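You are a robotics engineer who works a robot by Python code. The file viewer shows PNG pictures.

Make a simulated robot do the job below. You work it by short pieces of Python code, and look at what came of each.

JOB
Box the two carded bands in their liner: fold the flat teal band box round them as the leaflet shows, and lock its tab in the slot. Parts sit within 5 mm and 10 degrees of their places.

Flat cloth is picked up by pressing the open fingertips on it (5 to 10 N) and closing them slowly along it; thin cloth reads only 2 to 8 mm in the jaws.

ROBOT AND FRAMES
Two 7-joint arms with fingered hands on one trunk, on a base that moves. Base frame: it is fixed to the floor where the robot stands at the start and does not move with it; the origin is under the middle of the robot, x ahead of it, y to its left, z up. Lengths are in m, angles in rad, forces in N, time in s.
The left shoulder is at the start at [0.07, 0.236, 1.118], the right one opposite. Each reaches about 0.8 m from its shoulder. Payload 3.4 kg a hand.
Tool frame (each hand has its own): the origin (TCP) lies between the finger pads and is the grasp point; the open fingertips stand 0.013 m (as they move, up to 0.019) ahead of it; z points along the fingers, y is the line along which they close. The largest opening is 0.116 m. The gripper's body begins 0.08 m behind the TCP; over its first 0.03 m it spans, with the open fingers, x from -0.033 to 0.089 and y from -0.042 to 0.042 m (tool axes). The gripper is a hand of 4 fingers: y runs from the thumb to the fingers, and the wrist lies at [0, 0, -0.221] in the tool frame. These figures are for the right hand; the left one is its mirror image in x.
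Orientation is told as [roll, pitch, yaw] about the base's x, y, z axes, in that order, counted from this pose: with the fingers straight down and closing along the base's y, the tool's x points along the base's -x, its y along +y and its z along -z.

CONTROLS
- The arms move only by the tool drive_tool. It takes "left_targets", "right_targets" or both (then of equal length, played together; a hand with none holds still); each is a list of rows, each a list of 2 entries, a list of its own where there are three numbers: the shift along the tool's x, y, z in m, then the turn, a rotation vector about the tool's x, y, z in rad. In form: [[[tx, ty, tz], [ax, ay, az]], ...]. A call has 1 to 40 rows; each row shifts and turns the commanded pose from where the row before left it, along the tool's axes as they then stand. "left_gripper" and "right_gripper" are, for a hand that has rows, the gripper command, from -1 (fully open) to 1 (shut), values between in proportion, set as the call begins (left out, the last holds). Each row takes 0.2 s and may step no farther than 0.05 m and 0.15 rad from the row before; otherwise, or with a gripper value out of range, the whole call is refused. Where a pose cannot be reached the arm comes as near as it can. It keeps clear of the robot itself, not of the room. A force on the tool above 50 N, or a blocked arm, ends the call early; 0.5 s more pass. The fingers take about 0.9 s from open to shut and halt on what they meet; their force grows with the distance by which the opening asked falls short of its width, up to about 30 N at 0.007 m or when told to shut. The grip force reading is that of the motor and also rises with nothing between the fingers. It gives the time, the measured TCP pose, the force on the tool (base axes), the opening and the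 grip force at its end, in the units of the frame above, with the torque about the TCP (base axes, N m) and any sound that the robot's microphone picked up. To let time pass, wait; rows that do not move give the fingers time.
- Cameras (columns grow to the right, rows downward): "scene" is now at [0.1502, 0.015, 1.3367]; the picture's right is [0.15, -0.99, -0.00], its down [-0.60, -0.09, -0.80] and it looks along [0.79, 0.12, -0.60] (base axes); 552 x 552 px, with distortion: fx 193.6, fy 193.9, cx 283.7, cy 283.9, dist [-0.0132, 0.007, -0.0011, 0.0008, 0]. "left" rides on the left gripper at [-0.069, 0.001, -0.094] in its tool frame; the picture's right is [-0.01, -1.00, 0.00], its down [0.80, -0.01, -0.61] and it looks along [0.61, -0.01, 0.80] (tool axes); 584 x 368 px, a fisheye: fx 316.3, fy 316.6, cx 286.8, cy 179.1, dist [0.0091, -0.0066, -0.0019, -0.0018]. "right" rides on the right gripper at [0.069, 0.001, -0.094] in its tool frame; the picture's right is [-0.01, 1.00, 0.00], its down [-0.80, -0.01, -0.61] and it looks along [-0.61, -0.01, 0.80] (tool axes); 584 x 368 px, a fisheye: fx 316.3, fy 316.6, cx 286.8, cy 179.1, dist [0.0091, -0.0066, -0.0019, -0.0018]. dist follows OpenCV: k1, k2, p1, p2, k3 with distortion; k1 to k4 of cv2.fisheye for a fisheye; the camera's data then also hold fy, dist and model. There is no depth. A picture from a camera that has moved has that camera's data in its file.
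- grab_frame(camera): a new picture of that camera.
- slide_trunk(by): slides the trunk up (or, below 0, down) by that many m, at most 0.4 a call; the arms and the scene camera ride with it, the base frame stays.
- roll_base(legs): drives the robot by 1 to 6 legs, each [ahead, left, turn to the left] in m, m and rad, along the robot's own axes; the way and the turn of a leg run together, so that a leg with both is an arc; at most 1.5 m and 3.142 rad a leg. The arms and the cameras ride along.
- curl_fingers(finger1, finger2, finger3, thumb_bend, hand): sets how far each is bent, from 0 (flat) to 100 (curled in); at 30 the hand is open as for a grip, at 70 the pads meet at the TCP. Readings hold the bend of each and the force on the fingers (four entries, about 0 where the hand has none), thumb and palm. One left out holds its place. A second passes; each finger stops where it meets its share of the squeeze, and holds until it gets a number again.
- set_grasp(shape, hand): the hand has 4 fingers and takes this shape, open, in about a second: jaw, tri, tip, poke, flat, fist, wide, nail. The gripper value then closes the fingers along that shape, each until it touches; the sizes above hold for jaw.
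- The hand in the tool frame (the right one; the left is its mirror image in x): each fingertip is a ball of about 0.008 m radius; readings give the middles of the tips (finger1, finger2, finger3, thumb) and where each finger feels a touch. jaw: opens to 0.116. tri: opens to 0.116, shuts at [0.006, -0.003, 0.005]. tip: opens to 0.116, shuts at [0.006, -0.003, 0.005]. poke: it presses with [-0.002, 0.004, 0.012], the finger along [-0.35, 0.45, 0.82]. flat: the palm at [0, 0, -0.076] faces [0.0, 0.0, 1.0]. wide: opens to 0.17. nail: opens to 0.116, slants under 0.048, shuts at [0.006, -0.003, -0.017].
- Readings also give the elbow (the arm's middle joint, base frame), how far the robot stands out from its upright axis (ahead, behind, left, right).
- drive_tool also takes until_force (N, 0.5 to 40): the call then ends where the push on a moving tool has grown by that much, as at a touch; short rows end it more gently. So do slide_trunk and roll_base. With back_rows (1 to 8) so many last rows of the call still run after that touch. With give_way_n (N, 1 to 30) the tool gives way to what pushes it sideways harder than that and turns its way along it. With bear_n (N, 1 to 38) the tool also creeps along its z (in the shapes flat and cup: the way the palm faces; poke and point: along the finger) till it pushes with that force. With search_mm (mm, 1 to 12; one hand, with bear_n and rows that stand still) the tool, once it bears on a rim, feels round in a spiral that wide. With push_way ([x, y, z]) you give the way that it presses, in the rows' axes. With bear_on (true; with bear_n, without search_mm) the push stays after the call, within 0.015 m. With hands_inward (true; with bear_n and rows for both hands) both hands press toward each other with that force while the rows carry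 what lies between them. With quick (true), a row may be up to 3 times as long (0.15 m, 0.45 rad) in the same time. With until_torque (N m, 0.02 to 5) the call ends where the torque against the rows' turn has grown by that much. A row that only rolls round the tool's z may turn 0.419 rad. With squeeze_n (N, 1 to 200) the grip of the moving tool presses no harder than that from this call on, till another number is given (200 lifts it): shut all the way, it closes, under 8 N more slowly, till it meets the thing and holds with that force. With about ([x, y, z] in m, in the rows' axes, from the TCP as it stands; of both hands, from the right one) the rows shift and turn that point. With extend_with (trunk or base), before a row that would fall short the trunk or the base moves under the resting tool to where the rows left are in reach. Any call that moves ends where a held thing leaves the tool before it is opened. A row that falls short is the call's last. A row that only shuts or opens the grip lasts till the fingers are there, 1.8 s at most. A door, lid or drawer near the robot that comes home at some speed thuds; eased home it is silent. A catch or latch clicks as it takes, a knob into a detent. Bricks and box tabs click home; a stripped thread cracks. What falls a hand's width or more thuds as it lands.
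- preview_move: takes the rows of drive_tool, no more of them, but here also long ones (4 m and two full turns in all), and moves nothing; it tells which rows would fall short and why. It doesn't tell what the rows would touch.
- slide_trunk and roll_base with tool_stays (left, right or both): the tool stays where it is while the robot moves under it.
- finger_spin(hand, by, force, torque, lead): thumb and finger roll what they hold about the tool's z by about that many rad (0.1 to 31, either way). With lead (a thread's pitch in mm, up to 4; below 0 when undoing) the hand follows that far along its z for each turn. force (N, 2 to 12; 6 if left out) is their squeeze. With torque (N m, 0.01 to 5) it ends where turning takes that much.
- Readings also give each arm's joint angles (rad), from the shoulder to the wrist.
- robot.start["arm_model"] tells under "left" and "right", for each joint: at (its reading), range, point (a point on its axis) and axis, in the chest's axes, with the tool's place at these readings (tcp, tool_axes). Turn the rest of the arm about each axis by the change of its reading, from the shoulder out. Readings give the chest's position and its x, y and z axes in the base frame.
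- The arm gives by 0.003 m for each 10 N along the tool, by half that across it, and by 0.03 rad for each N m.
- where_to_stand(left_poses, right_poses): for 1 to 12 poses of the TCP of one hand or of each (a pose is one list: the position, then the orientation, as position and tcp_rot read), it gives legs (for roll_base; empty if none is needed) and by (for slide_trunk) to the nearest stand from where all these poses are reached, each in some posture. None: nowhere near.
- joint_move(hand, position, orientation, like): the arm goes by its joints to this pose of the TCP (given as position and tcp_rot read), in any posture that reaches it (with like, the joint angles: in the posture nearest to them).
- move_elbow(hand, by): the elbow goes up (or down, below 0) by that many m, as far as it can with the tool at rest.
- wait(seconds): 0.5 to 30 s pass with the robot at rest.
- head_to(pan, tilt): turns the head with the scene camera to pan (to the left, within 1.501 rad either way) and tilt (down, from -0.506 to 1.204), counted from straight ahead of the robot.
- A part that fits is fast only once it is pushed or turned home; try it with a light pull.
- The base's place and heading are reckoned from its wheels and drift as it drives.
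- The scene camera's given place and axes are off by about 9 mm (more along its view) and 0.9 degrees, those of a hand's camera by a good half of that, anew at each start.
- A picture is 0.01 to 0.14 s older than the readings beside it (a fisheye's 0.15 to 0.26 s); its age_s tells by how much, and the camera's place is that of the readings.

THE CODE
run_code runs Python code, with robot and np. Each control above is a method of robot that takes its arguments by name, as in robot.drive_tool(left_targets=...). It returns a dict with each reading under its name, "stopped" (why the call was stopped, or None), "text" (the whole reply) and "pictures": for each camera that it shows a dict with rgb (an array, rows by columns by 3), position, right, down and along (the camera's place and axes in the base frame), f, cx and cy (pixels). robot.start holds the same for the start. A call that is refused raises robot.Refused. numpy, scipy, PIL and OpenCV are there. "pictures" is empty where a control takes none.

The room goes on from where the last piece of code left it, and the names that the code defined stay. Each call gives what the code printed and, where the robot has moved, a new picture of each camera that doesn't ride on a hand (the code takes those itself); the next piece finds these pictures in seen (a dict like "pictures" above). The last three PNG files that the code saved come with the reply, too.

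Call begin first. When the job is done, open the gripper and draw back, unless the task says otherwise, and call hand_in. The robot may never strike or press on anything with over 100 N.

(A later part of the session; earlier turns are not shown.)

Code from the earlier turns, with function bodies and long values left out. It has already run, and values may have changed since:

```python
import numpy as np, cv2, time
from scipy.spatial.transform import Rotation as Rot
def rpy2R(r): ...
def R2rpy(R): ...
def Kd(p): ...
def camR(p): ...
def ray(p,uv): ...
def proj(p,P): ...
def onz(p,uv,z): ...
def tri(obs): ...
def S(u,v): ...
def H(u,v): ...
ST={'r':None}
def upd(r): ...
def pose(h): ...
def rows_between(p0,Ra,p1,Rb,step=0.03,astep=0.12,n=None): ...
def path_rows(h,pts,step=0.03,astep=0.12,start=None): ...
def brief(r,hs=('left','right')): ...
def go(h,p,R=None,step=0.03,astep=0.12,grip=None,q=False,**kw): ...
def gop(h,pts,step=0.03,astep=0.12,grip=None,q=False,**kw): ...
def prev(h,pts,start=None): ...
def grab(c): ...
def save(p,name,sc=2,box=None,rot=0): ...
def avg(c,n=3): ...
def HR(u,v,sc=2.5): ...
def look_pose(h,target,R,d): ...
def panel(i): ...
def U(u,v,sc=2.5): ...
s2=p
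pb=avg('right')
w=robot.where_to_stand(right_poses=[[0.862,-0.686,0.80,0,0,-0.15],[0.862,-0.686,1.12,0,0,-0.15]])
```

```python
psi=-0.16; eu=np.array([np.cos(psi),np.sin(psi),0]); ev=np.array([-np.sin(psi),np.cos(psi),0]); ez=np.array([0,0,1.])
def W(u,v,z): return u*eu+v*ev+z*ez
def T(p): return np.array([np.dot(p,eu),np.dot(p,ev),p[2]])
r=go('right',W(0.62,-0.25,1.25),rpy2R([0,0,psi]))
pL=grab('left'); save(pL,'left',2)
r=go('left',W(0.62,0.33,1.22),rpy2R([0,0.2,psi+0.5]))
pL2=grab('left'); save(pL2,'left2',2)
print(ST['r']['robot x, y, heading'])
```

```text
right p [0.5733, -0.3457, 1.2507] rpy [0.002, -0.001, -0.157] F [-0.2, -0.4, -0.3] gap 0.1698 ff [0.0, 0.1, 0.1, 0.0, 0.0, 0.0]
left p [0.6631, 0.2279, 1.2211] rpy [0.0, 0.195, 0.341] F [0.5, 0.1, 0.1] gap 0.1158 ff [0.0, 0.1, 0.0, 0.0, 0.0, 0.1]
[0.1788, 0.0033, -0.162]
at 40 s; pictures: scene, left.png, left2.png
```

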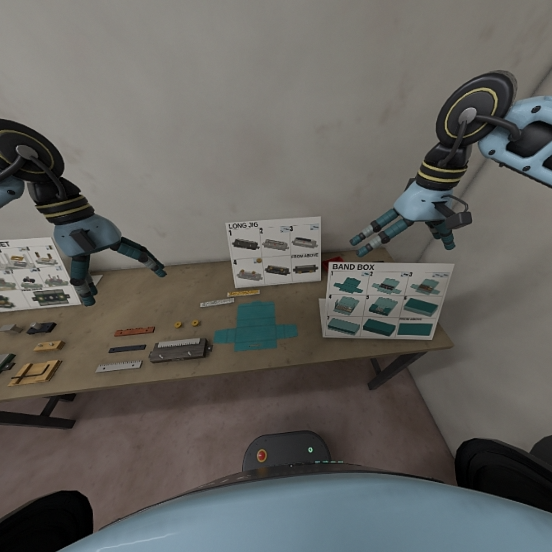

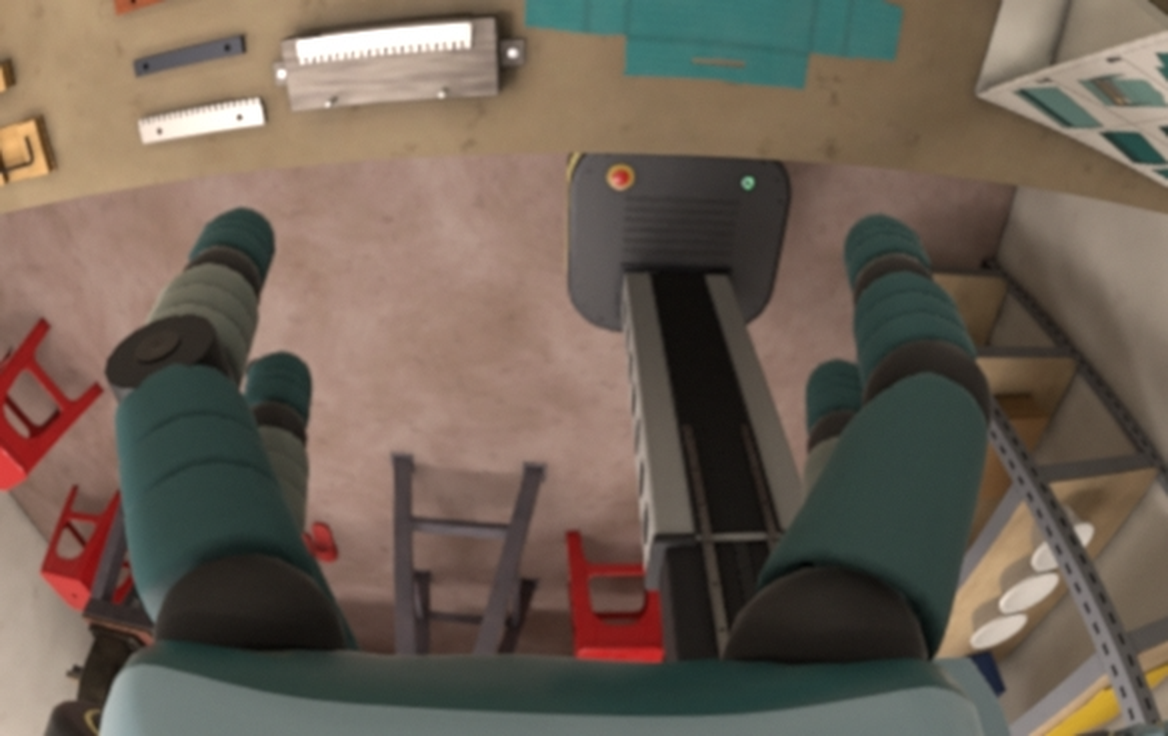

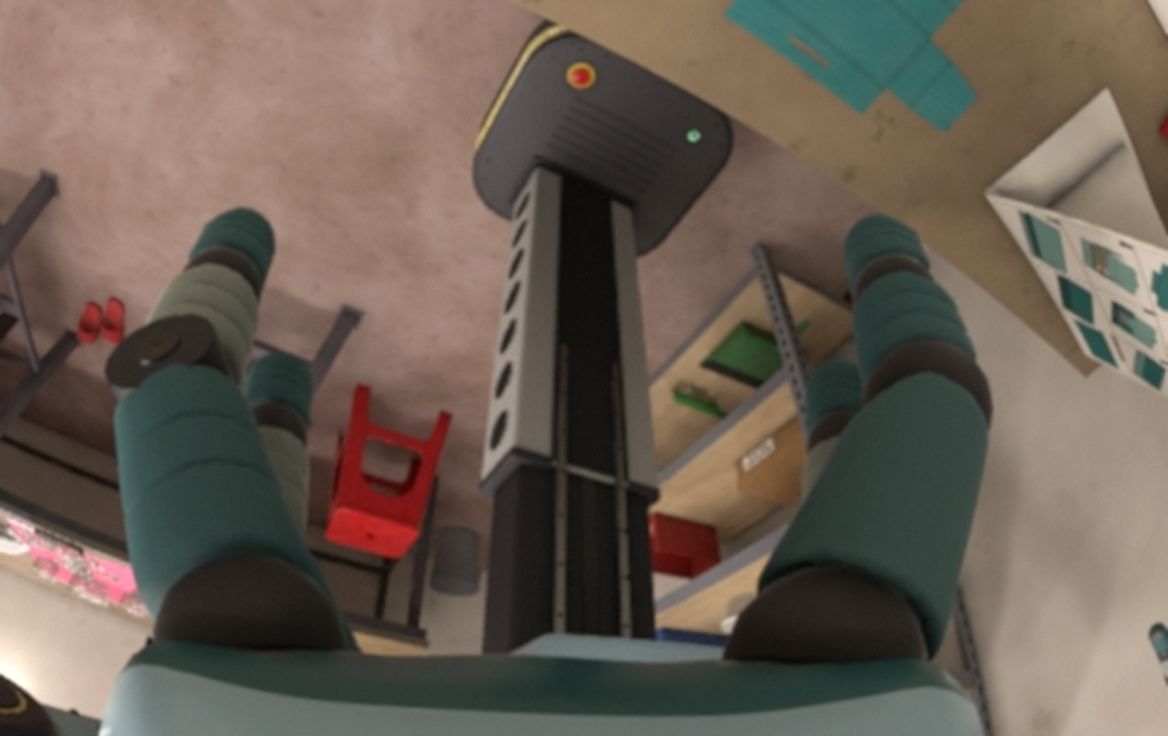

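```python
r=go('left',W(0.52,0.30,1.22),rpy2R([0,0,psi]))
r=upd(robot.roll_base(legs=[[0.30,-0.27,0]])); brief(r); print(r['robot x, y, heading'],T(np.array(r['robot x, y, heading'])))
p,R=pose('right'); print(T(p))
pc=avg('right'); save(pc,'right',2.5,rot=180)
```

```text
left p [0.559, 0.2145, 1.2195] rpy [-0.004, 0.005, -0.161] F [0.4, 0.3, -0.5] gap 0.1158 ff [0.0, 0.1, 0.0, 0.0, 0.0, 0.0]
left p [0.8106, -0.1022, 1.2202] rpy [-0.004, 0.003, -0.167] F [-0.8, 0.6, -0.6] gap 0.1158 ff [0.0, 0.1, 0.0, 0.0, 0.1, 0.0]
right p [0.8197, -0.6618, 1.2515] rpy [0.004, 0.003, -0.161] F [-0.3, -0.5, 0.0] gap 0.1698 ff [0.1, 0.1, 0.0, 0.1, 0.0, 0.0]
[0.4302, -0.3155, -0.173] [ 0.47497007 -0.24293152 -0.173     ]
[ 0.91466699 -0.52275388  1.2515    ]
at 46 s; pictures: scene, right.png
```

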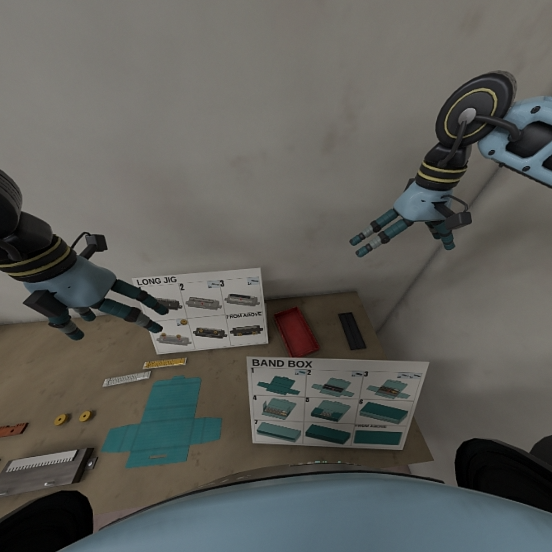

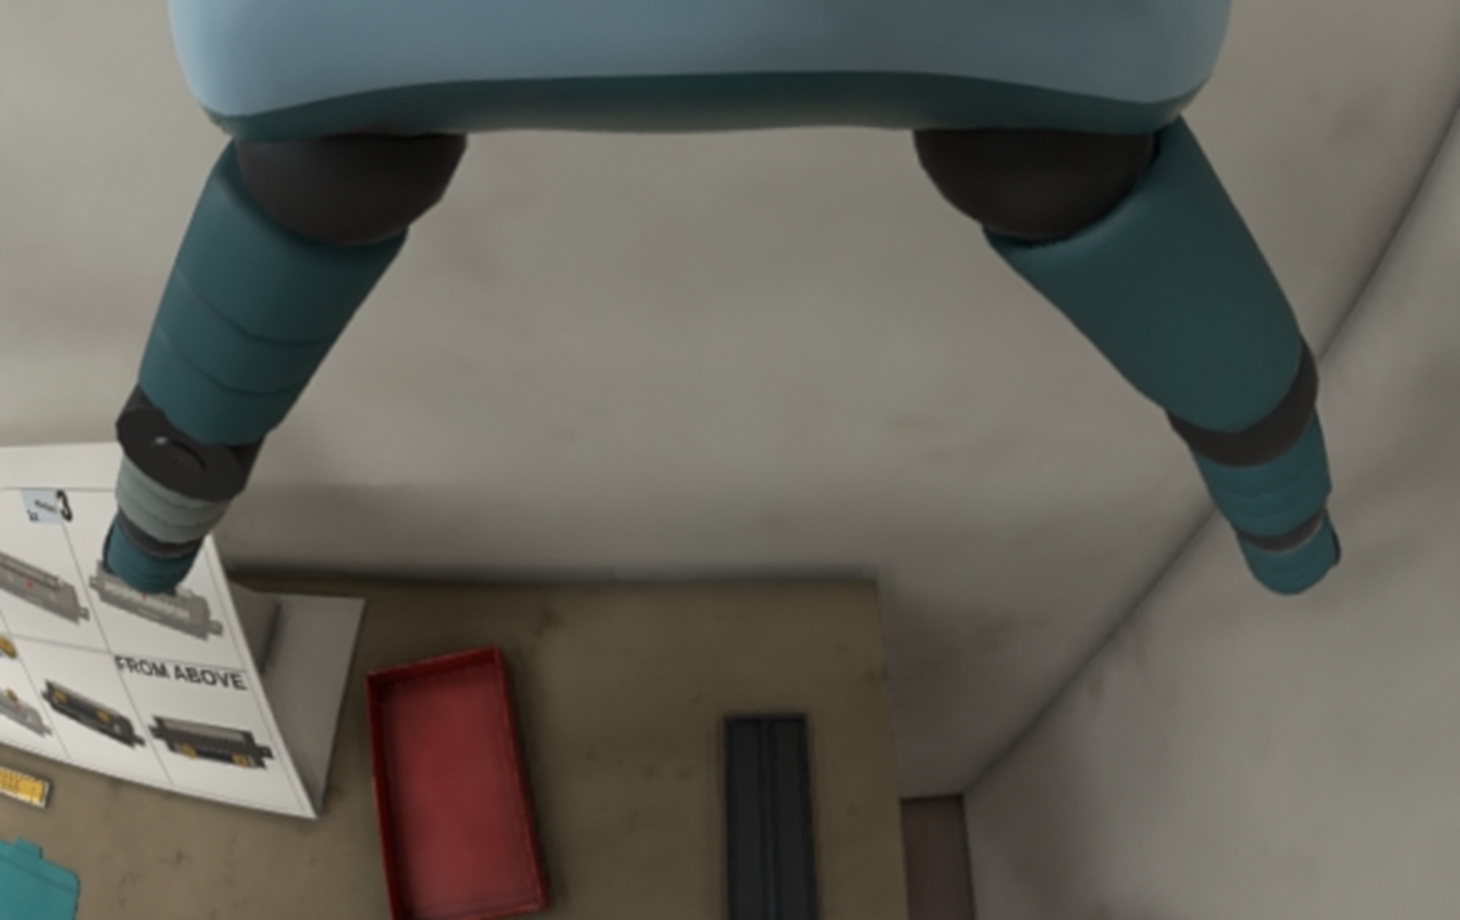

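```python
ps=seen['scene']
A1=onz(ps,(247.5,357),1.075); A2=onz(ps,(431,361.5),1.075); print(T(A1),T(A2))
def segd(a,b,c,d):
    s=np.linspace(0,1,60)[:,None]
    return np.linalg.norm((a+s*(b-a))[:,None]-(c+s*(d-c))[None],axis=2).min()
def clr(h='right'):
    p,R=pose(h); w=p-0.221*R[:,2]; e=np.array(ST['r'][h+'_elbow'])
    print('elbow',T(e).round(3),'wrist',T(w).round(3),'forearm-leaflet',round(segd(e,w,A1,A2),3),'hand',round(segd(p,w,A1,A2),3))
Rd=rpy2R([0,0,psi])
print(prev('right',[(W(0.95,-0.54,1.1),Rd),(W(0.96,-0.54,0.8),Rd)]))
r=go('right',W(0.94,-0.54,1.08),Rd); clr()
r=go('right',W(0.94,-0.54,0.98),Rd); clr()
pc=avg('right'); save(pc,'right',2.5,rot=180)
```

```text
[ 0.78566167 -0.18659992  1.075     ] [ 0.72947613 -0.59922599  1.075     ]
every row is in reach
right fingertips at the last pose, as now bent (base frame): [[0.86, -0.592, 0.812], [0.898, -0.598, 0.812], [0.868, -0.783, 0.812], [0.83, -0.777, 0.813]]
right p [0.8443, -0.6816, 1.0798] rpy [0.002, 0.001, -0.161] F [0.6, 1.2, 0.0] gap 0.1698 ff [0.1, 0.0, 0.0, 0.0, 0.0, 0.0]
elbow [ 0.689 -0.71   1.336] wrist [ 0.942 -0.539  1.301] forearm-leaflet 0.258 hand 0.203
right p [0.8411, -0.6843, 0.9794] rpy [-0.002, 0.0, -0.161] F [-0.1, 0.6, -0.8] gap 0.1698 ff [0.0, 0.1, 0.1, 0.0, 0.0, 0.0]
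elbow [ 0.7   -0.702  1.302] wrist [ 0.939 -0.541  1.2  ] forearm-leaflet 0.199 hand 0.2
at 49 s; pictures: scene, right.png
```

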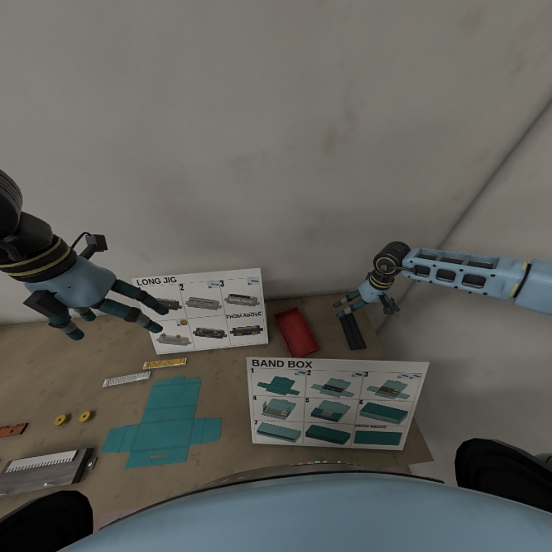

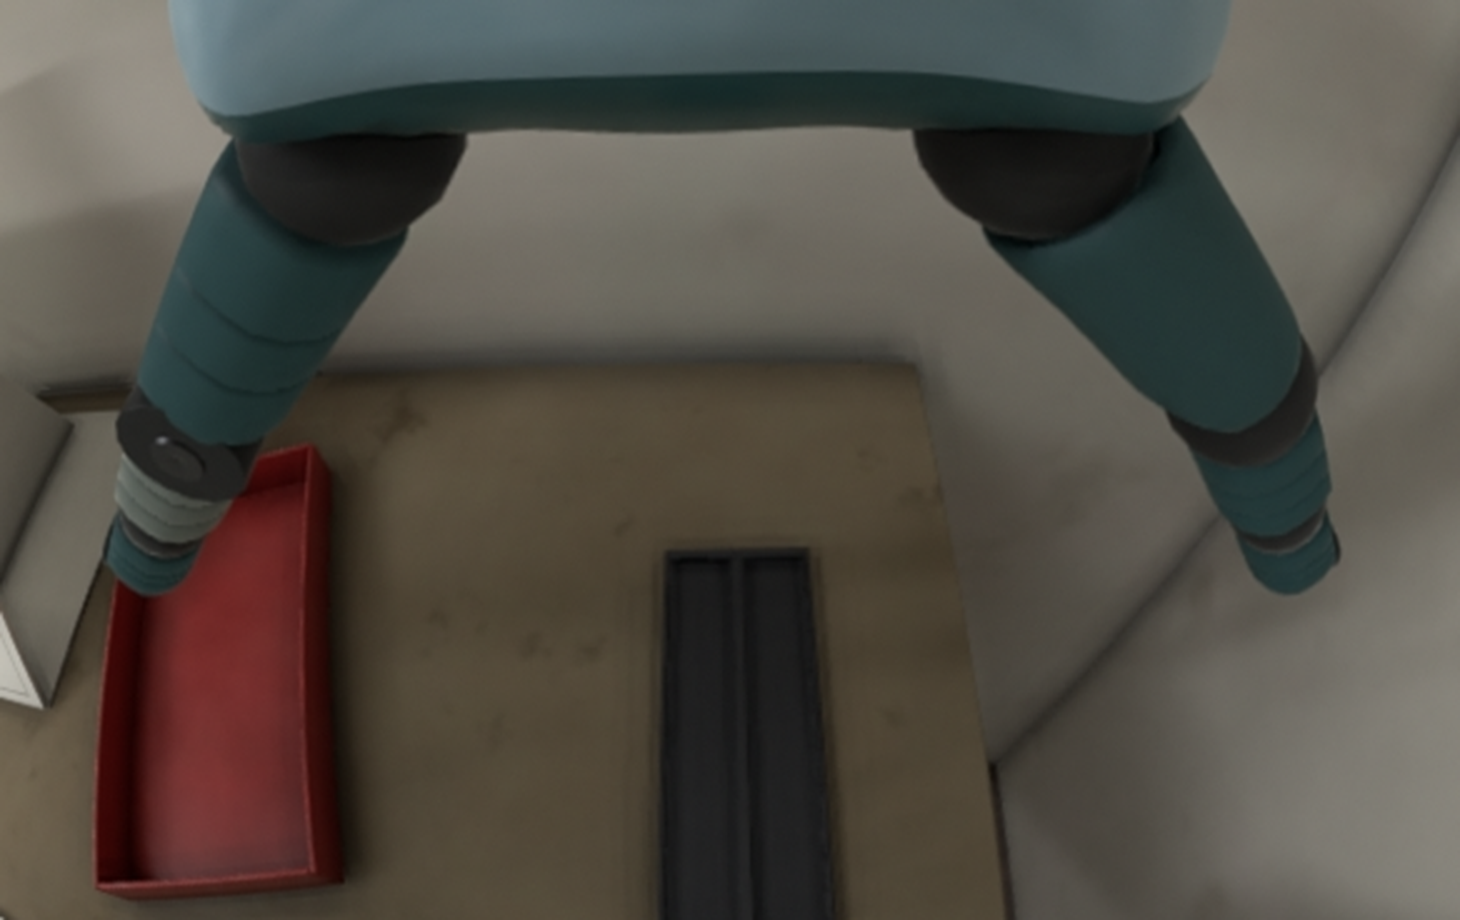

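```python
r=upd(robot.set_grasp(shape='jaw',hand='right'))
r=go('right',W(0.91,-0.545,0.90),Rd); clr()
pd=avg('right',4); 
def saveg(p,name,sc=2.5,box=None,rot=180,g=0.6):
    q=dict(p); q['rgb']=(255*(p['rgb']/255.)**g).astype(np.uint8); save(q,name,sc,box,rot)
saveg(pd,'right')
r=go('right',W(0.93,-0.50,0.865),Rd); clr()
pe=avg('right',4); saveg(pe,'right2')
```

```text
right p [0.8117, -0.6831, 0.8982] rpy [0.0, -0.002, -0.161] F [-0.2, -0.6, -0.1] gap 0.1158 ff [0.1, 0.0, 0.1, 0.0, 0.1, 0.1]
elbow [ 0.698 -0.699  1.28 ] wrist [ 0.91  -0.545  1.119] forearm-leaflet 0.145 hand 0.171
right p [0.839, -0.6436, 0.8641] rpy [0.0, 0.0, -0.161] F [0.0, -0.1, 0.8] gap 0.1158 ff [0.0, 0.1, 0.1, 0.0, 0.1, 0.2]
elbow [ 0.734 -0.664  1.257] wrist [ 0.931 -0.502  1.085] forearm-leaflet 0.139 hand 0.186
at 52 s; pictures: scene, right.png, right2.png
```

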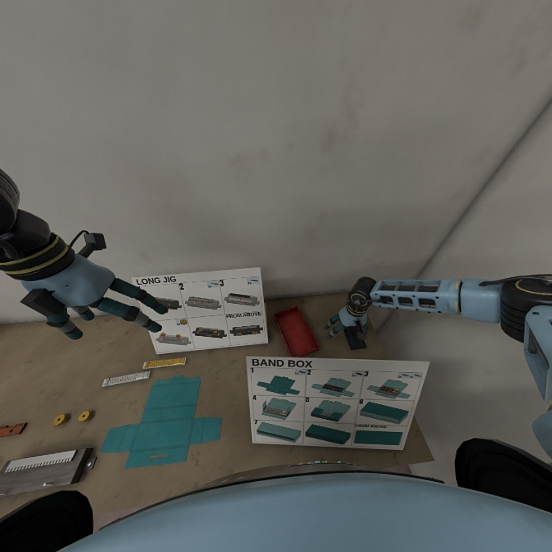

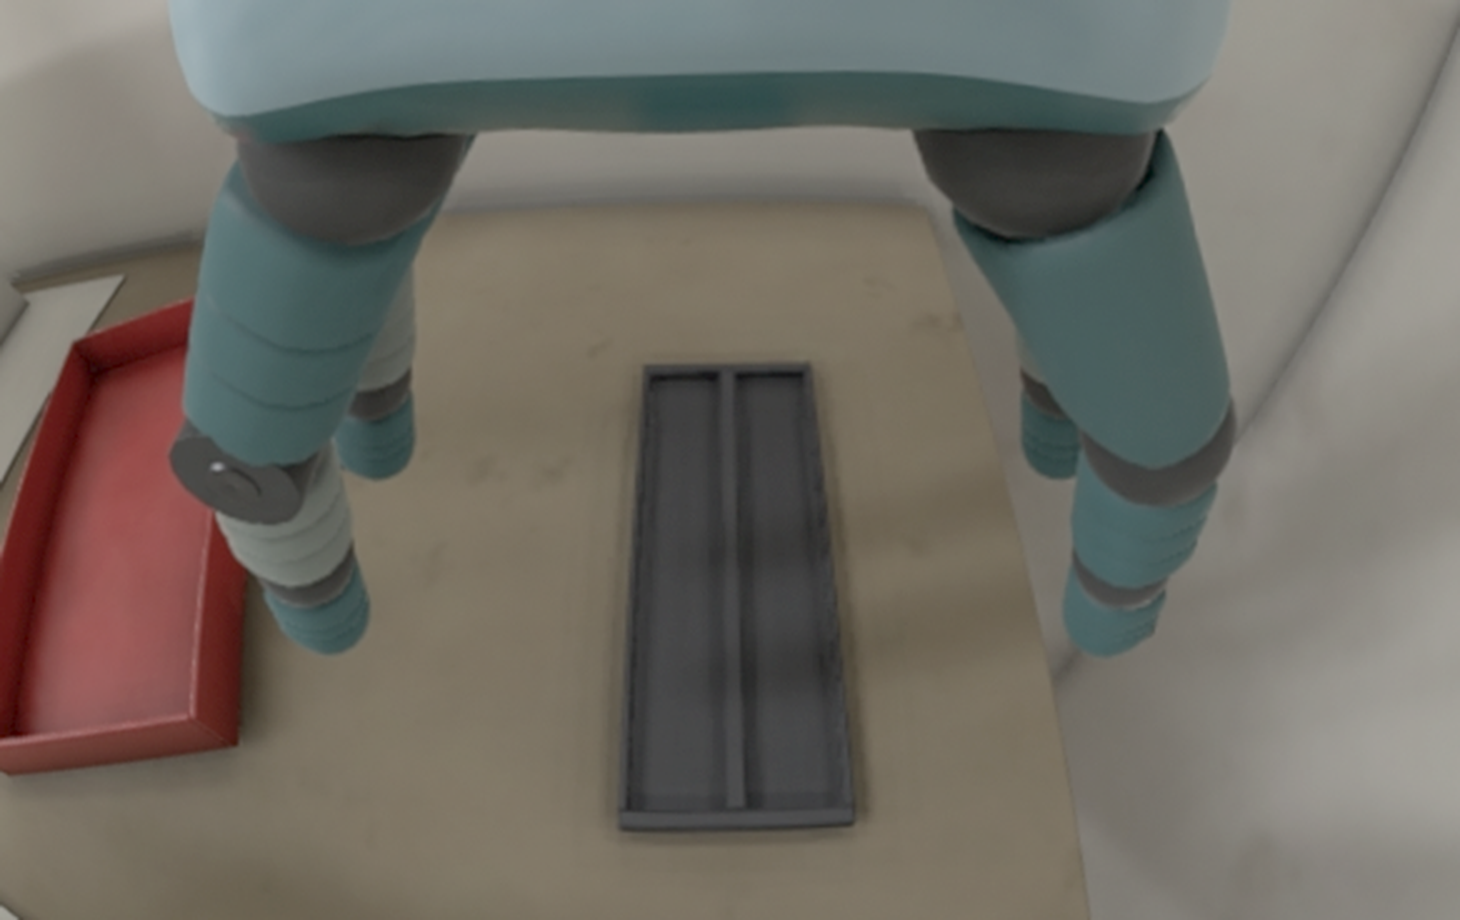

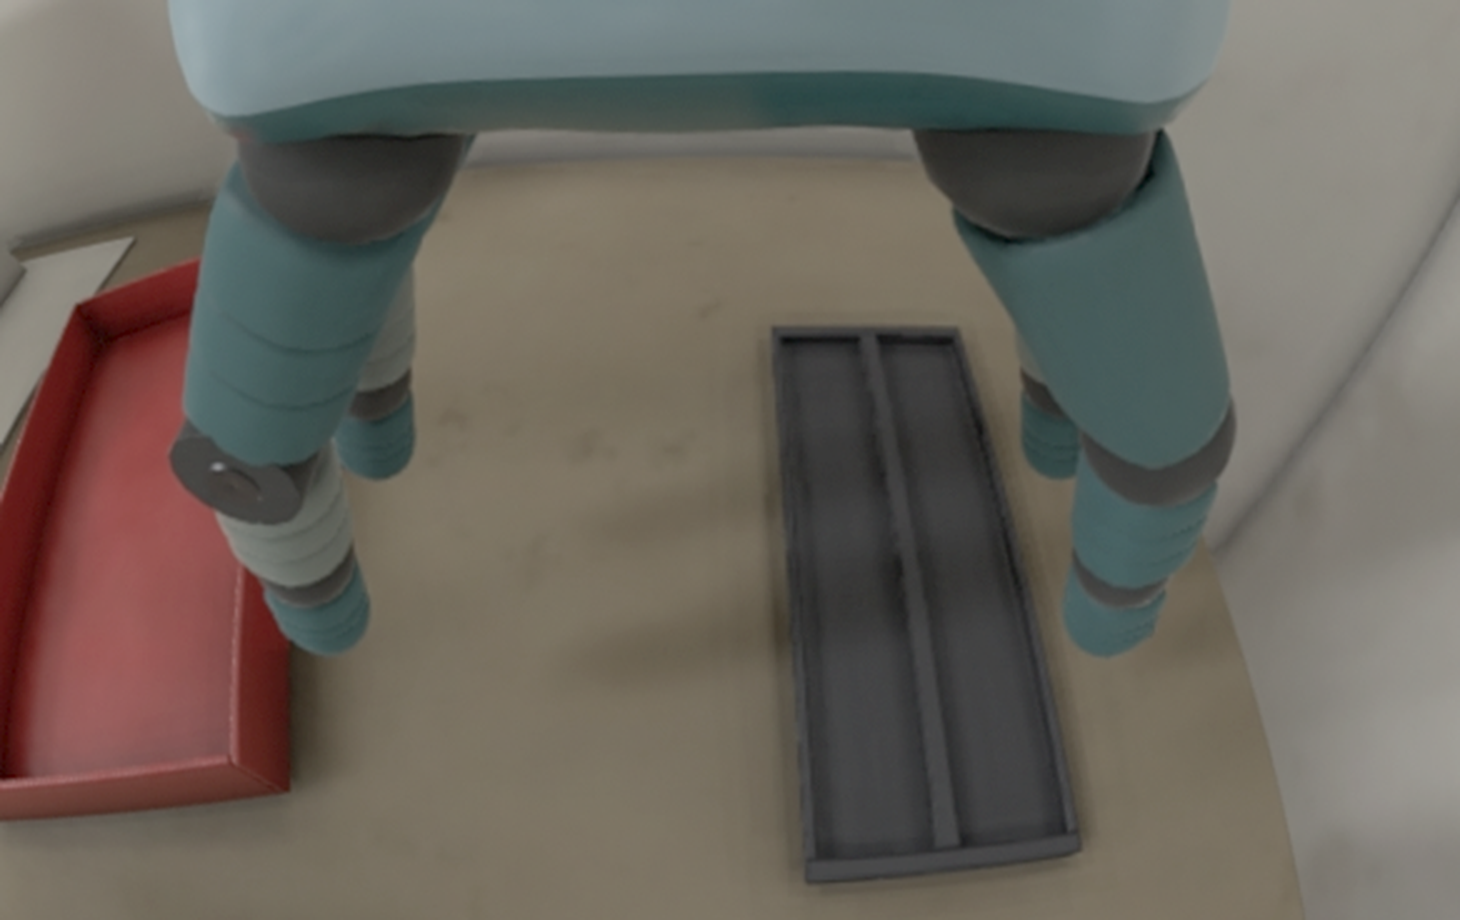

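```python
LC=[]
for n,a,b,c in [('far l',(644,366),(772,327),(666,550)),('far r',(809,363),(958,328),(808,547)),('near r',(855,822),(1081,847),None),('near l',(619,827),(806,879),None)]:
    obs=[(pd,HR(*a)),(pe,HR(*b))]+([(pc,HR(*c))] if c else [])
    X,e=tri(obs); LC.append(X); print(n,T(X).round(4),np.round(e,1))
for a,b in [((599,350),(709,309)),((549,471),(676,443)),((237,744),(289,791))]:
    X,e=tri([(pd,HR(*a)),(pe,HR(*b))]); print('table',T(X).round(4),np.round(e,1))
r=go('right',W(0.955,-0.54,0.84),Rd); clr()
r=go('right',W(0.955,-0.54,0.79),Rd,step=0.003,until_force=3); clr(); print(r['right_fingertips'])
```

```text
far l [ 1.0394 -0.5133  0.7961] [1.2 1.4 1.1]
far r [ 1.0399 -0.5718  0.7963] [1.3 1.3 1.2]
near r [ 0.8823 -0.5739  0.7984] [2.  2.4]
near l [ 0.8817 -0.5159  0.7957] [1.4 1.7]
table [ 1.0505 -0.4951  0.7934] [0.8 1. ]
table [ 0.9857 -0.4881  0.8051] [1.2 1.5]
table [ 0.8949 -0.3979  0.792 ] [0.6 0.8]
right p [0.855, -0.6837, 0.8404] rpy [0.003, 0.0, -0.159] F [0.9, -0.1, -0.3] gap 0.1158 ff [0.0, 0.0, 0.0, 0.0, 0.0, 0.1]
elbow [ 0.735 -0.659  1.242] wrist [ 0.953 -0.539  1.061] forearm-leaflet 0.133 hand 0.214
STOPPED: stopped in row 13 (right hand): the force on the tool changed by as much as was asked; the commanded pose now lies on the row's line, as far along as the tool got
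right p [0.8573, -0.6859, 0.8132] rpy [-0.002, 0.003, -0.155] F [-0.1, 0.9, 1.8] gap 0.1158 ff [0.6, 0.5, 0.2, 0.0, 0.2, 0.0]
elbow [ 0.742 -0.645  1.224] wrist [ 0.956 -0.54   1.034] forearm-leaflet 0.12 hand 0.221
[[0.0188, 0.0655, 0.0052], [-0.0187, 0.0658, 0.0042], [-0.0191, -0.0659, 0.0048], [0.0195, -0.0655, 0.0041]]
at 56 s; pictures: scene
```

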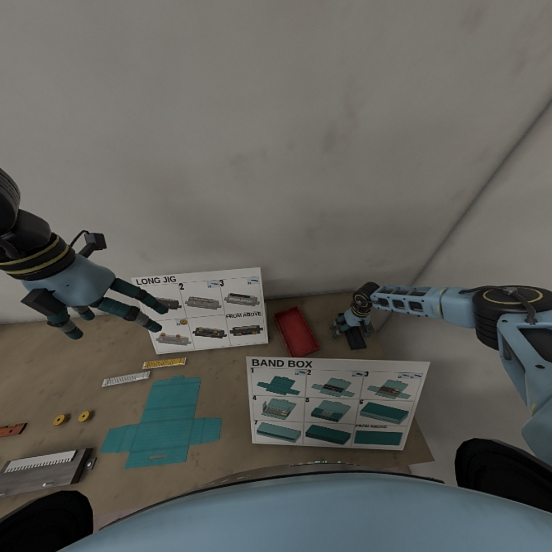

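```python
pf=avg('right',4); saveg(pf,'right'); rf=ST['r']
r=go('right',W(0.957,-0.543,0.835),Rd)
def grip(h,g,n=3,**kw):
    r=upd(robot.drive_tool(**{h+'_targets':[[[0,0,0],[0,0,0]]]*n,h+'_gripper':g},**kw)); return r
for g in [-0.6,-0.3]:
    r=grip('right',g); print(g,r['right_finger_gap'],r['right_fingertips'],r['right_bend'])
pg=avg('right',4); saveg(pg,'right2'); rg=r
```

```text
right p [0.8564, -0.6878, 0.8344] rpy [-0.004, 0.003, -0.155] F [0.8, -0.4, 0.0] gap 0.1155 ff [0.0, 0.0, 0.1, 0.0, 0.0, 0.0]
-0.6 0.0929 [[0.0194, 0.0524, 0.0054], [-0.0186, 0.0526, 0.0048], [-0.019, -0.0525, 0.005], [0.0184, -0.0544, 0.0046]] [39.0, 39.0, 39.0, 38.0]
-0.3 0.076 [[0.0191, 0.045, 0.005], [-0.0188, 0.0457, 0.0051], [-0.0197, -0.0455, 0.0055], [0.0189, -0.0454, 0.0051]] [44.0, 44.0, 45.0, 44.0]
at 60 s; pictures: scene, right.png, right2.png
```

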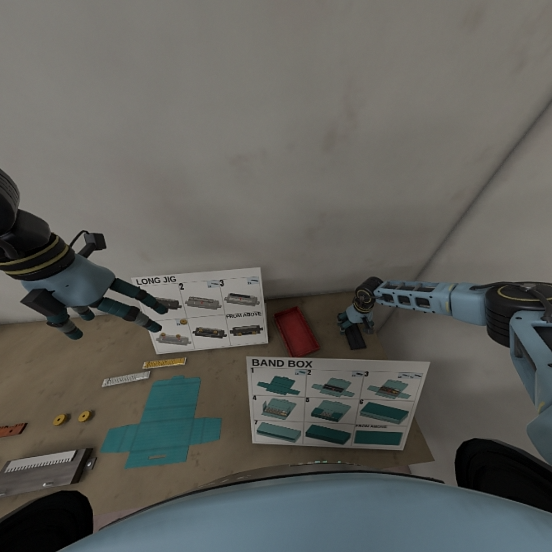

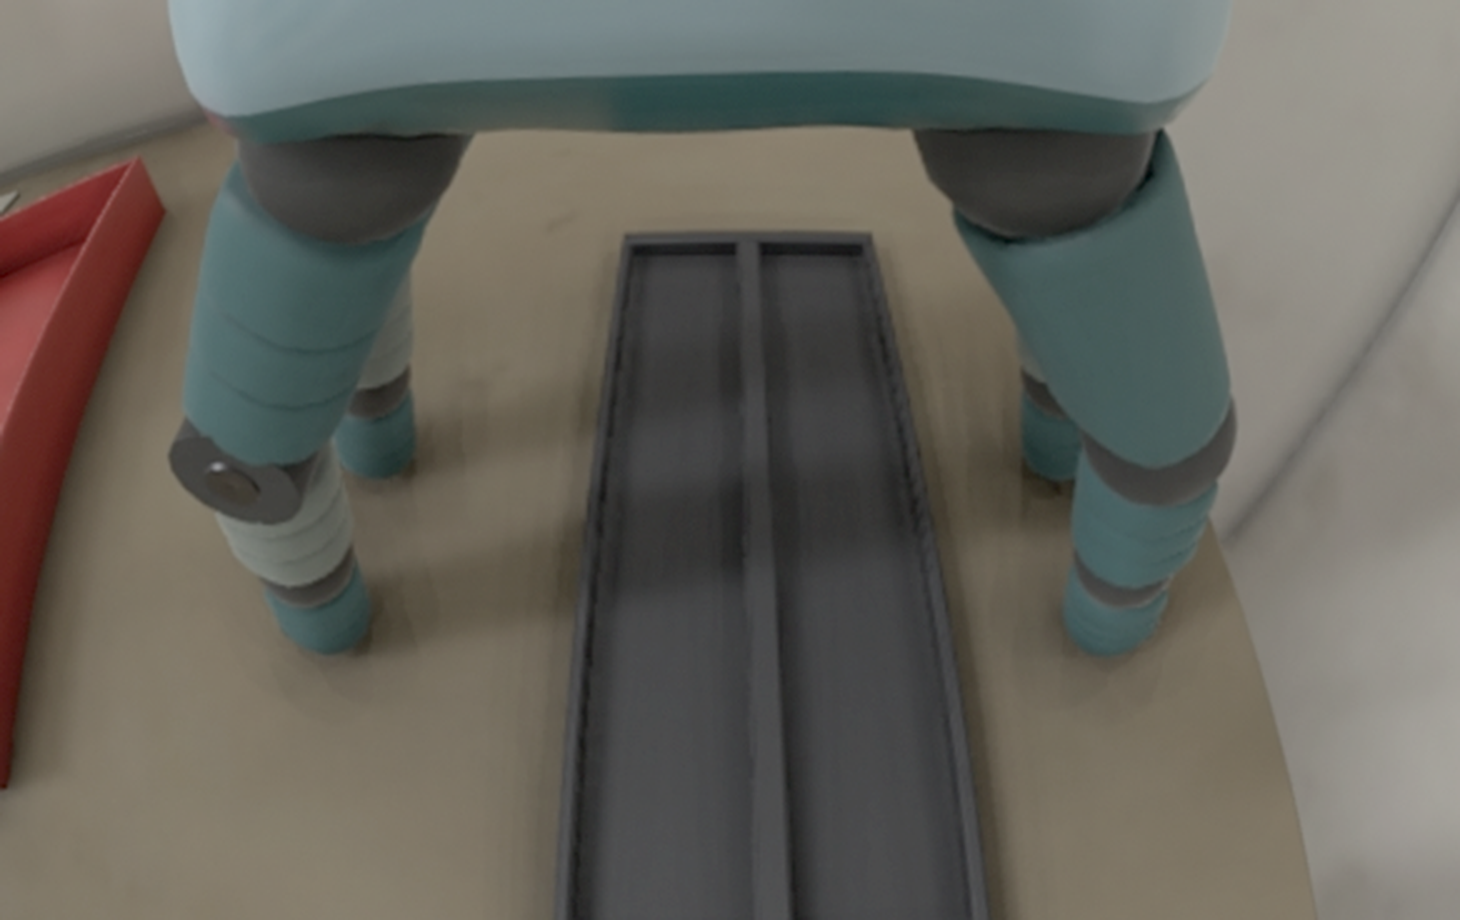

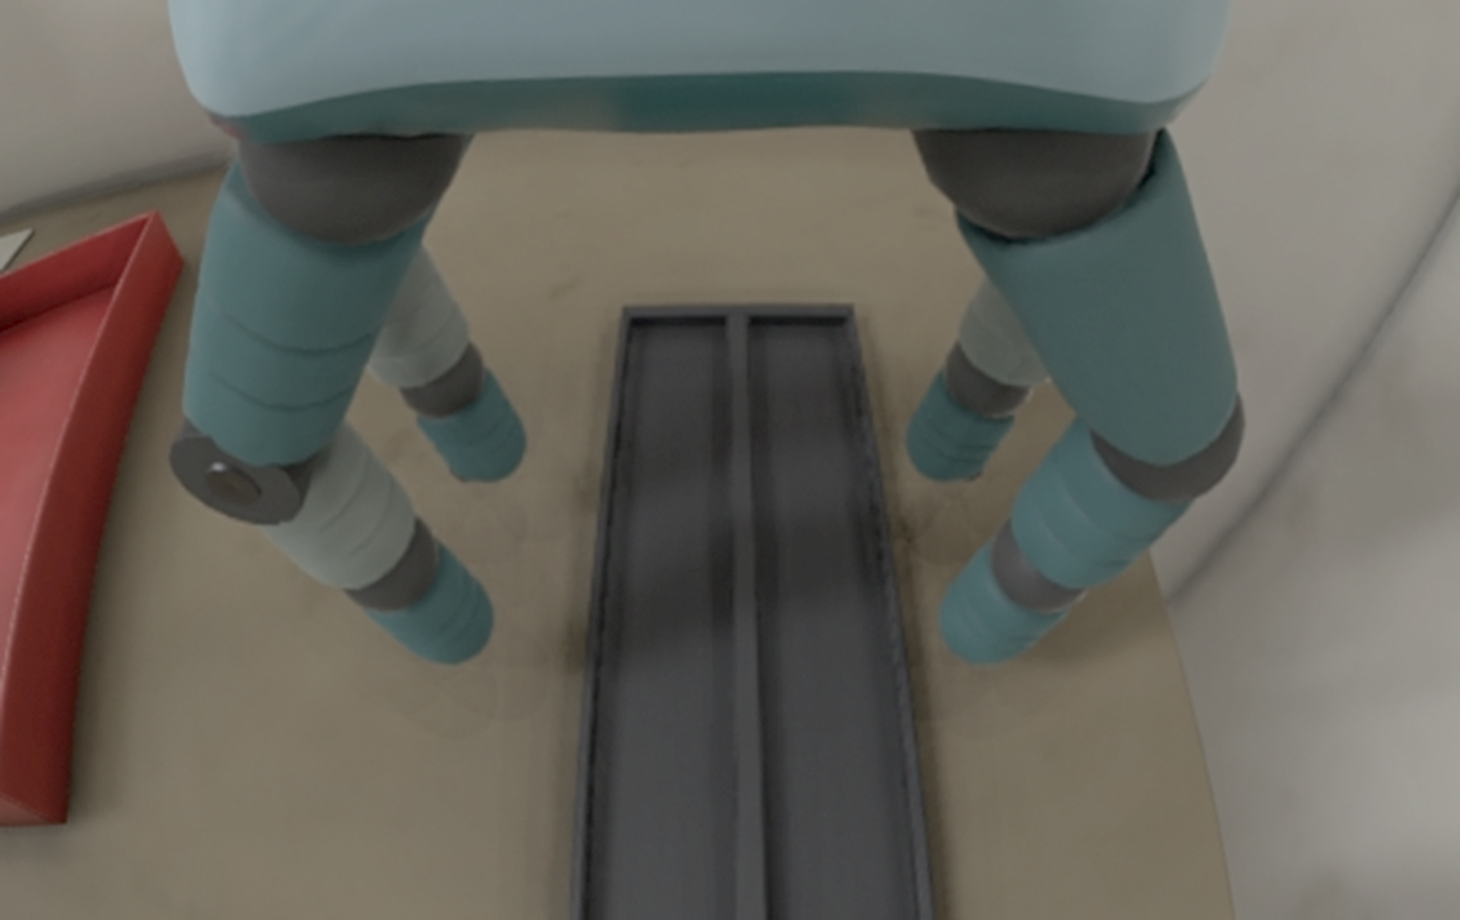

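```python
from scipy.optimize import least_squares
def corr(p,x):
    q=dict(p); Rc=camR(p); u,s,vt=np.linalg.svd(Rc); Rc=u@vt
    q['position']=np.array(p['position'])+Rc@x[:3]
    Rn=Rc@Rot.from_rotvec(x[3:6]).as_matrix()
    q['right'],q['down'],q['along']=Rn[:,0],Rn[:,1],Rn[:,2]; return q
def toolcam(p,r,h):
    P=np.array(r[h+'_position']);R=rpy2R(r[h+'_tcp_rot']); q=dict(p)
    q['position']=R.T@(np.array(p['position'])-P)
    for k in ['right','down','along']: q[k]=R.T@np.array(p[k])
    return q
tc=toolcam(pf,rf,'right'); print(tc['position'],tc['right'],tc['down'],tc['along'])
tc2=toolcam(pg,rg,'right'); print(tc2['position'],tc2['right'],tc2['down'],tc2['along'])
# tip outline points (picked in the 2.5x rotated pictures)
tips=[(tc,[0.019,0.066,0.005],[(372,605),(360,640),(330,654),(298,646)]),(tc,[-0.019,0.066,0.005],[(415,440),(405,467),(378,478),(350,468)]),
(tc,[-0.019,-0.066,0.005],[(1022,440),(1032,468),(1058,480)]),(tc,[0.019,-0.066,0.005],[(1063,610),(1075,642),(1105,656),(1138,646)]),
(tc2,[0.019,0.0454,0.005],[(493,618),(481,649),(448,663),(415,652)]),(tc2,[-0.019,0.0454,0.005],[(526,440),(516,467),(486,481)]),
(tc2,[-0.019,-0.0454,0.005],[(906,440),(916,467),(945,481)]),(tc2,[0.019,-0.0454,0.005],[(939,618),(951,649),(984,663),(1017,652)])]
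obs={'fl':[(pd,(644,366)),(pe,(772,327)),(pc,(666,550)),(pf,(624,235)),(pg,(623,307))],'fr':[(pd,(809,363)),(pe,(958,328)),(pc,(808,547)),(pf,(872,233)),(pg,(852,304))],
'nr':[(pd,(855,822)),(pe,(1081,847))],'nl':[(pd,(619,827)),(pe,(806,879))],
'T1':[(pd,(599,350)),(pe,(709,309)),(pf,(562,221)),(pg,(565,291))],'T2':[(pd,(237,744)),(pe,(289,791)),(pc,(343,881)),(pg,(66,823))],'T3':[(pf,(164,210)),(pg,(182,262))]}
names=list(obs)
def tipres(tips,x,conv):
    res=[]
    for c,ctr,pts in tips:
        q=corr(c,x); d=np.array(ctr)-q['position']; D=np.linalg.norm(d)
        for a in pts: res.append((np.arccos(ray(q,conv(*a))@d/D)-np.arcsin(0.008/D))*316)
    return res
def f(z):
    x=z[:6]; res=tipres(tips,x,HR)
    for i,n in enumerate(names):
        X=z[6+3*i:9+3*i]
        for p,a in obs[n]: res+=list((proj(corr(p,x),X)[0]-HR(*a))/1.5)
        if n[0]=='T': res.append((X[2]-0.8004)/0.0005)
    return np.r_[res,x[:3]/0.004,x[3:]/0.008]
z0=np.r_[np.zeros(6),np.concatenate([tri([(p,HR(*a)) for p,a in obs[n]])[0] for n in names])]
s=least_squares(f,z0,x_scale=0.001); XC={'right':s.x[:6]}; print(s.x[:6].round(4),np.sqrt(np.mean(s.fun**2)),np.round(s.fun[:30],1))
for i,n in enumerate(names): print(n,T(s.x[6+3*i:9+3*i]).round(4))
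```

```text
[ 0.0699934   0.00096504 -0.09319256] [-0.00621256  0.99994995  0.00128148] [-0.79459134 -0.00420011 -0.60697932] [-0.60702855 -0.00484308  0.79469377]
[ 0.06958267 -0.00057768 -0.09419012] [-0.00965528  0.99998976  0.00137112] [-0.79358649 -0.0067909  -0.6084612 ] [-0.60841773 -0.00698781  0.79361262]
[-0.0022  0.0035 -0.0137 -0.0058 -0.0124 -0.0035] 1.3887162003388394 [-2.9 -2.   0.   3.  -4.  -1.5  0.8  3.1 -1.2  0.7  1.4  0.4  1.   0.9
  1.   4.2  2.5 -1.3 -3.9  4.1  2.9 -0.3  1.1  0.8 -0.3  0.3 -0.4 -1.6
 -1.5  0.4]
fl [ 1.0343 -0.5182  0.8105]
fr [ 1.0359 -0.577   0.8104]
nr [ 0.8778 -0.5787  0.8112]
nl [ 0.8776 -0.5204  0.8069]
T1 [ 1.054  -0.4987  0.8005]
T2 [ 0.8919 -0.4     0.8004]
T3 [ 1.0854 -0.3435  0.8004]
at 60 s; pictures: none, as the robot has not moved
```

```python
Rg=rpy2R([0,0,-0.148])
def goc(h,p,R,tol=0.0008,n=2,**kw):
    r=go(h,p,R,q=True,**kw)
    return r
r=go('right',W(0.9565,-0.548,0.825),Rg,step=0.01)
r=go('right',W(0.9565,-0.548,0.809),Rg,step=0.002,until_force=2.5)
print(T(pose('right')[0]))
ph=avg('right',3); saveg(ph,'right')
```

```text
right p [0.8581, -0.6951, 0.8241] rpy [0.002, -0.006, -0.153] F [0.6, 0.0, -0.4] gap 0.0761 ff [0.0, 0.0, 0.0, 0.1, 0.0, 0.1]
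STOPPED: stopped in row 8 (right hand): the force on the tool changed by as much as was asked; the commanded pose now lies on the row's line, as far along as the tool got
right p [0.857, -0.6929, 0.8131] rpy [0.002, -0.004, -0.153] F [-0.2, 0.1, 0.2] gap 0.0743 ff [0.0, 0.0, 0.0, 0.1, 0.0, 0.0]
[ 0.95644537 -0.54751408  0.8131    ]
at 63 s; pictures: scene, right.png
```

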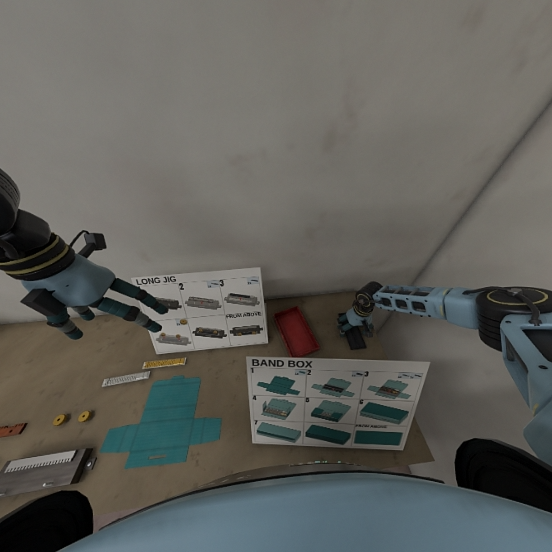

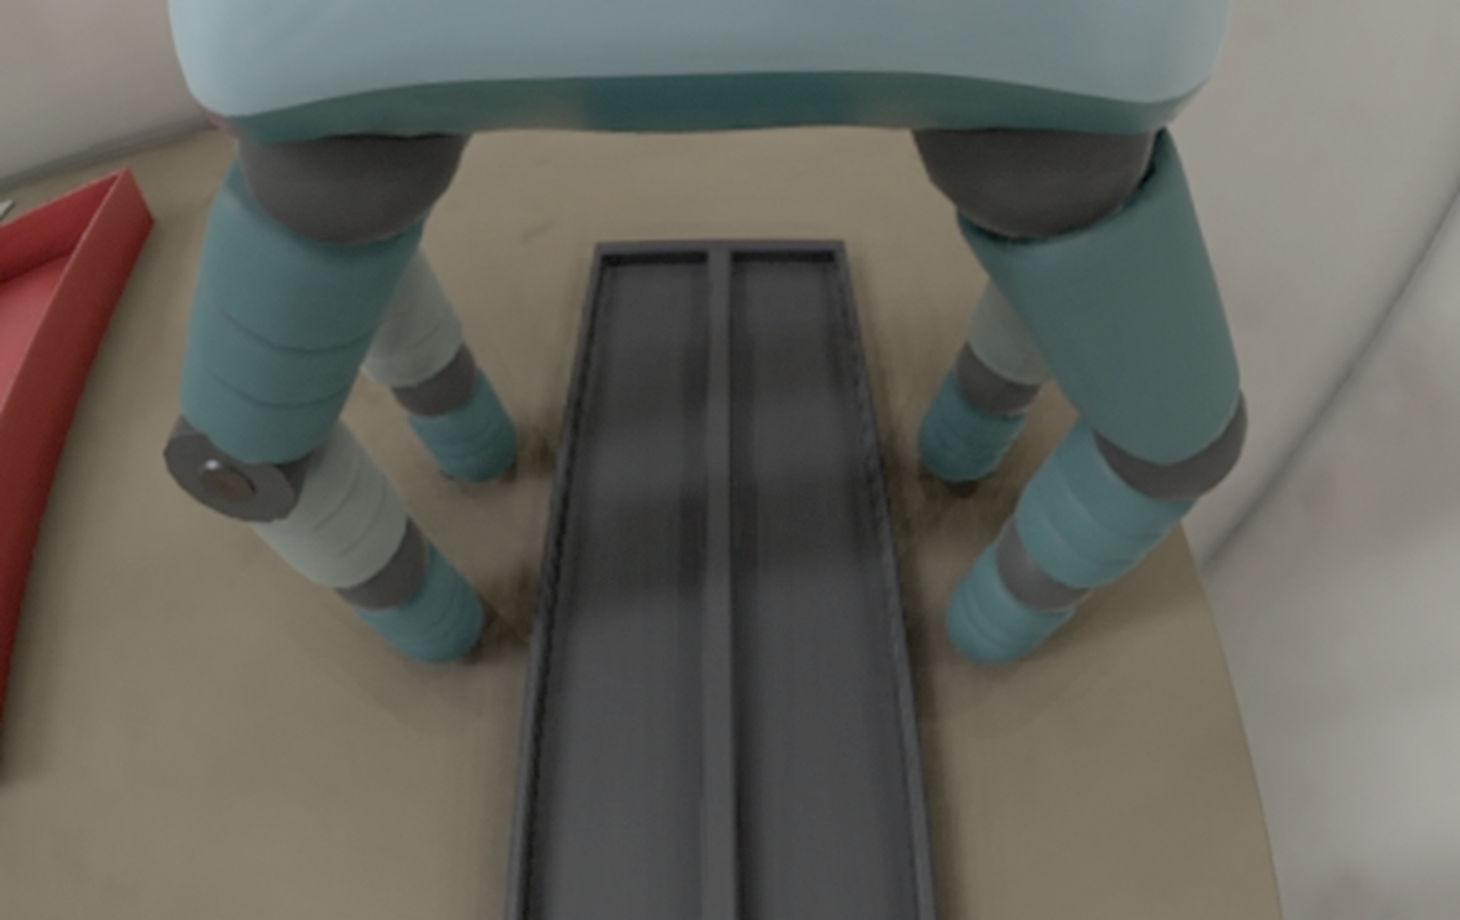

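```python
r=grip('right',1,n=5,squeeze_n=8); print(r['text'])
pi_=avg('right',3); saveg(pi_,'right')
r=upd(robot.drive_tool(right_targets=[[[0,0,-0.004],[0,0,0]]]*5)); brief(r,['right'])
pj=avg('right',3); saveg(pj,'right2')
```

```text
t: 65.5
left_position: [0.8102, -0.1021, 1.2196]
left_tcp_rot: [-0.004, 0.003, -0.167]
left_contact_force: [-0.6, 0.1, 0.3]
left_mean force: [-0.12, -0.15, -0.01]
left_torque: [0.01, 0.02, 0.01]
left_finger_gap: 0.1158
left_finger_force: 0.2
left_shape: jaw
left_bend: [30.0, 30.0, 30.0, 30.0]
left_finger forces: [0.0, 0.0, 0.0, 0.1, 0.1, 0.0]
left_fingertips: [[-0.0195, 0.0655, 0.0048], [0.0191, 0.0659, 0.0042], [0.0187, -0.0657, 0.0049], [-0.0195, -0.0658, 0.005]]
left_joint angles: [1.777, 1.34, -1.328, 2.265, -1.236, 1.874, -0.586]
left_elbow: [0.6676, 0.149, 1.3431]
right_position: [0.8566, -0.6909, 0.8143]
right_tcp_rot: [0.002, -0.006, -0.153]
right_contact_force: [-0.9, 1.1, 3.4]
right_mean force: [-0.07, 0.19, 1.23]
right_torque: [0.0, 0.04, 0.01]
right_finger_gap: 0.0547
right_finger_force: 5.1
right_shape: jaw
right_bend: [52.0, 51.0, 51.0, 50.0]
right_finger forces: [4.5, 3.9, 3.7, 0.1, 3.4, 0.1]
right_fingertips: [[0.0188, 0.0353, 0.0052], [-0.0189, 0.035, 0.0039], [-0.0186, -0.0352, 0.0039], [0.0194, -0.0361, 0.004]]
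right_touch: [[0.0194, 0.0298, 0.0073], [-0.0187, 0.0293, 0.0083], [-0.0187, -0.0306, 0.0071], [0.0186, -0.0301, 0.0072]]
right_joint angles: [1.196, 0.759, -1.934, 1.243, -1.662, 0.892, 2.124]
right_elbow: [0.622, -0.7602, 1.2266]
right joints allow a turn about the tool's z of: [0.873, -5.061]
trunk travel left (down, up): [-0.823, 0.117]
robot x, y, heading: [0.4302, -0.3155, -0.173]
stands out: [0.537, 0.263, 0.563, 0.475]
chest position: [0.4317, -0.3147, 1.3174]
chest axes: [[0.9858, -0.1681, -0.0019], [0.1681, 0.9858, -0.0006], [0.002, 0.0003, 1.0]]
head pan, tilt: [-0.101, 0.852]
STOPPED: stopped in row 5 (right hand): the held thing left the tool; the commanded pose is now the measured one
right p [0.8565, -0.6934, 0.8227] rpy [0.002, -0.004, -0.153] F [0.7, 0.2, -0.2] gap 0.0265 ff [0.0, 0.1, 0.1, 0.0, 0.1, 0.0]
at 67 s; pictures: scene, right.png, right2.png
```

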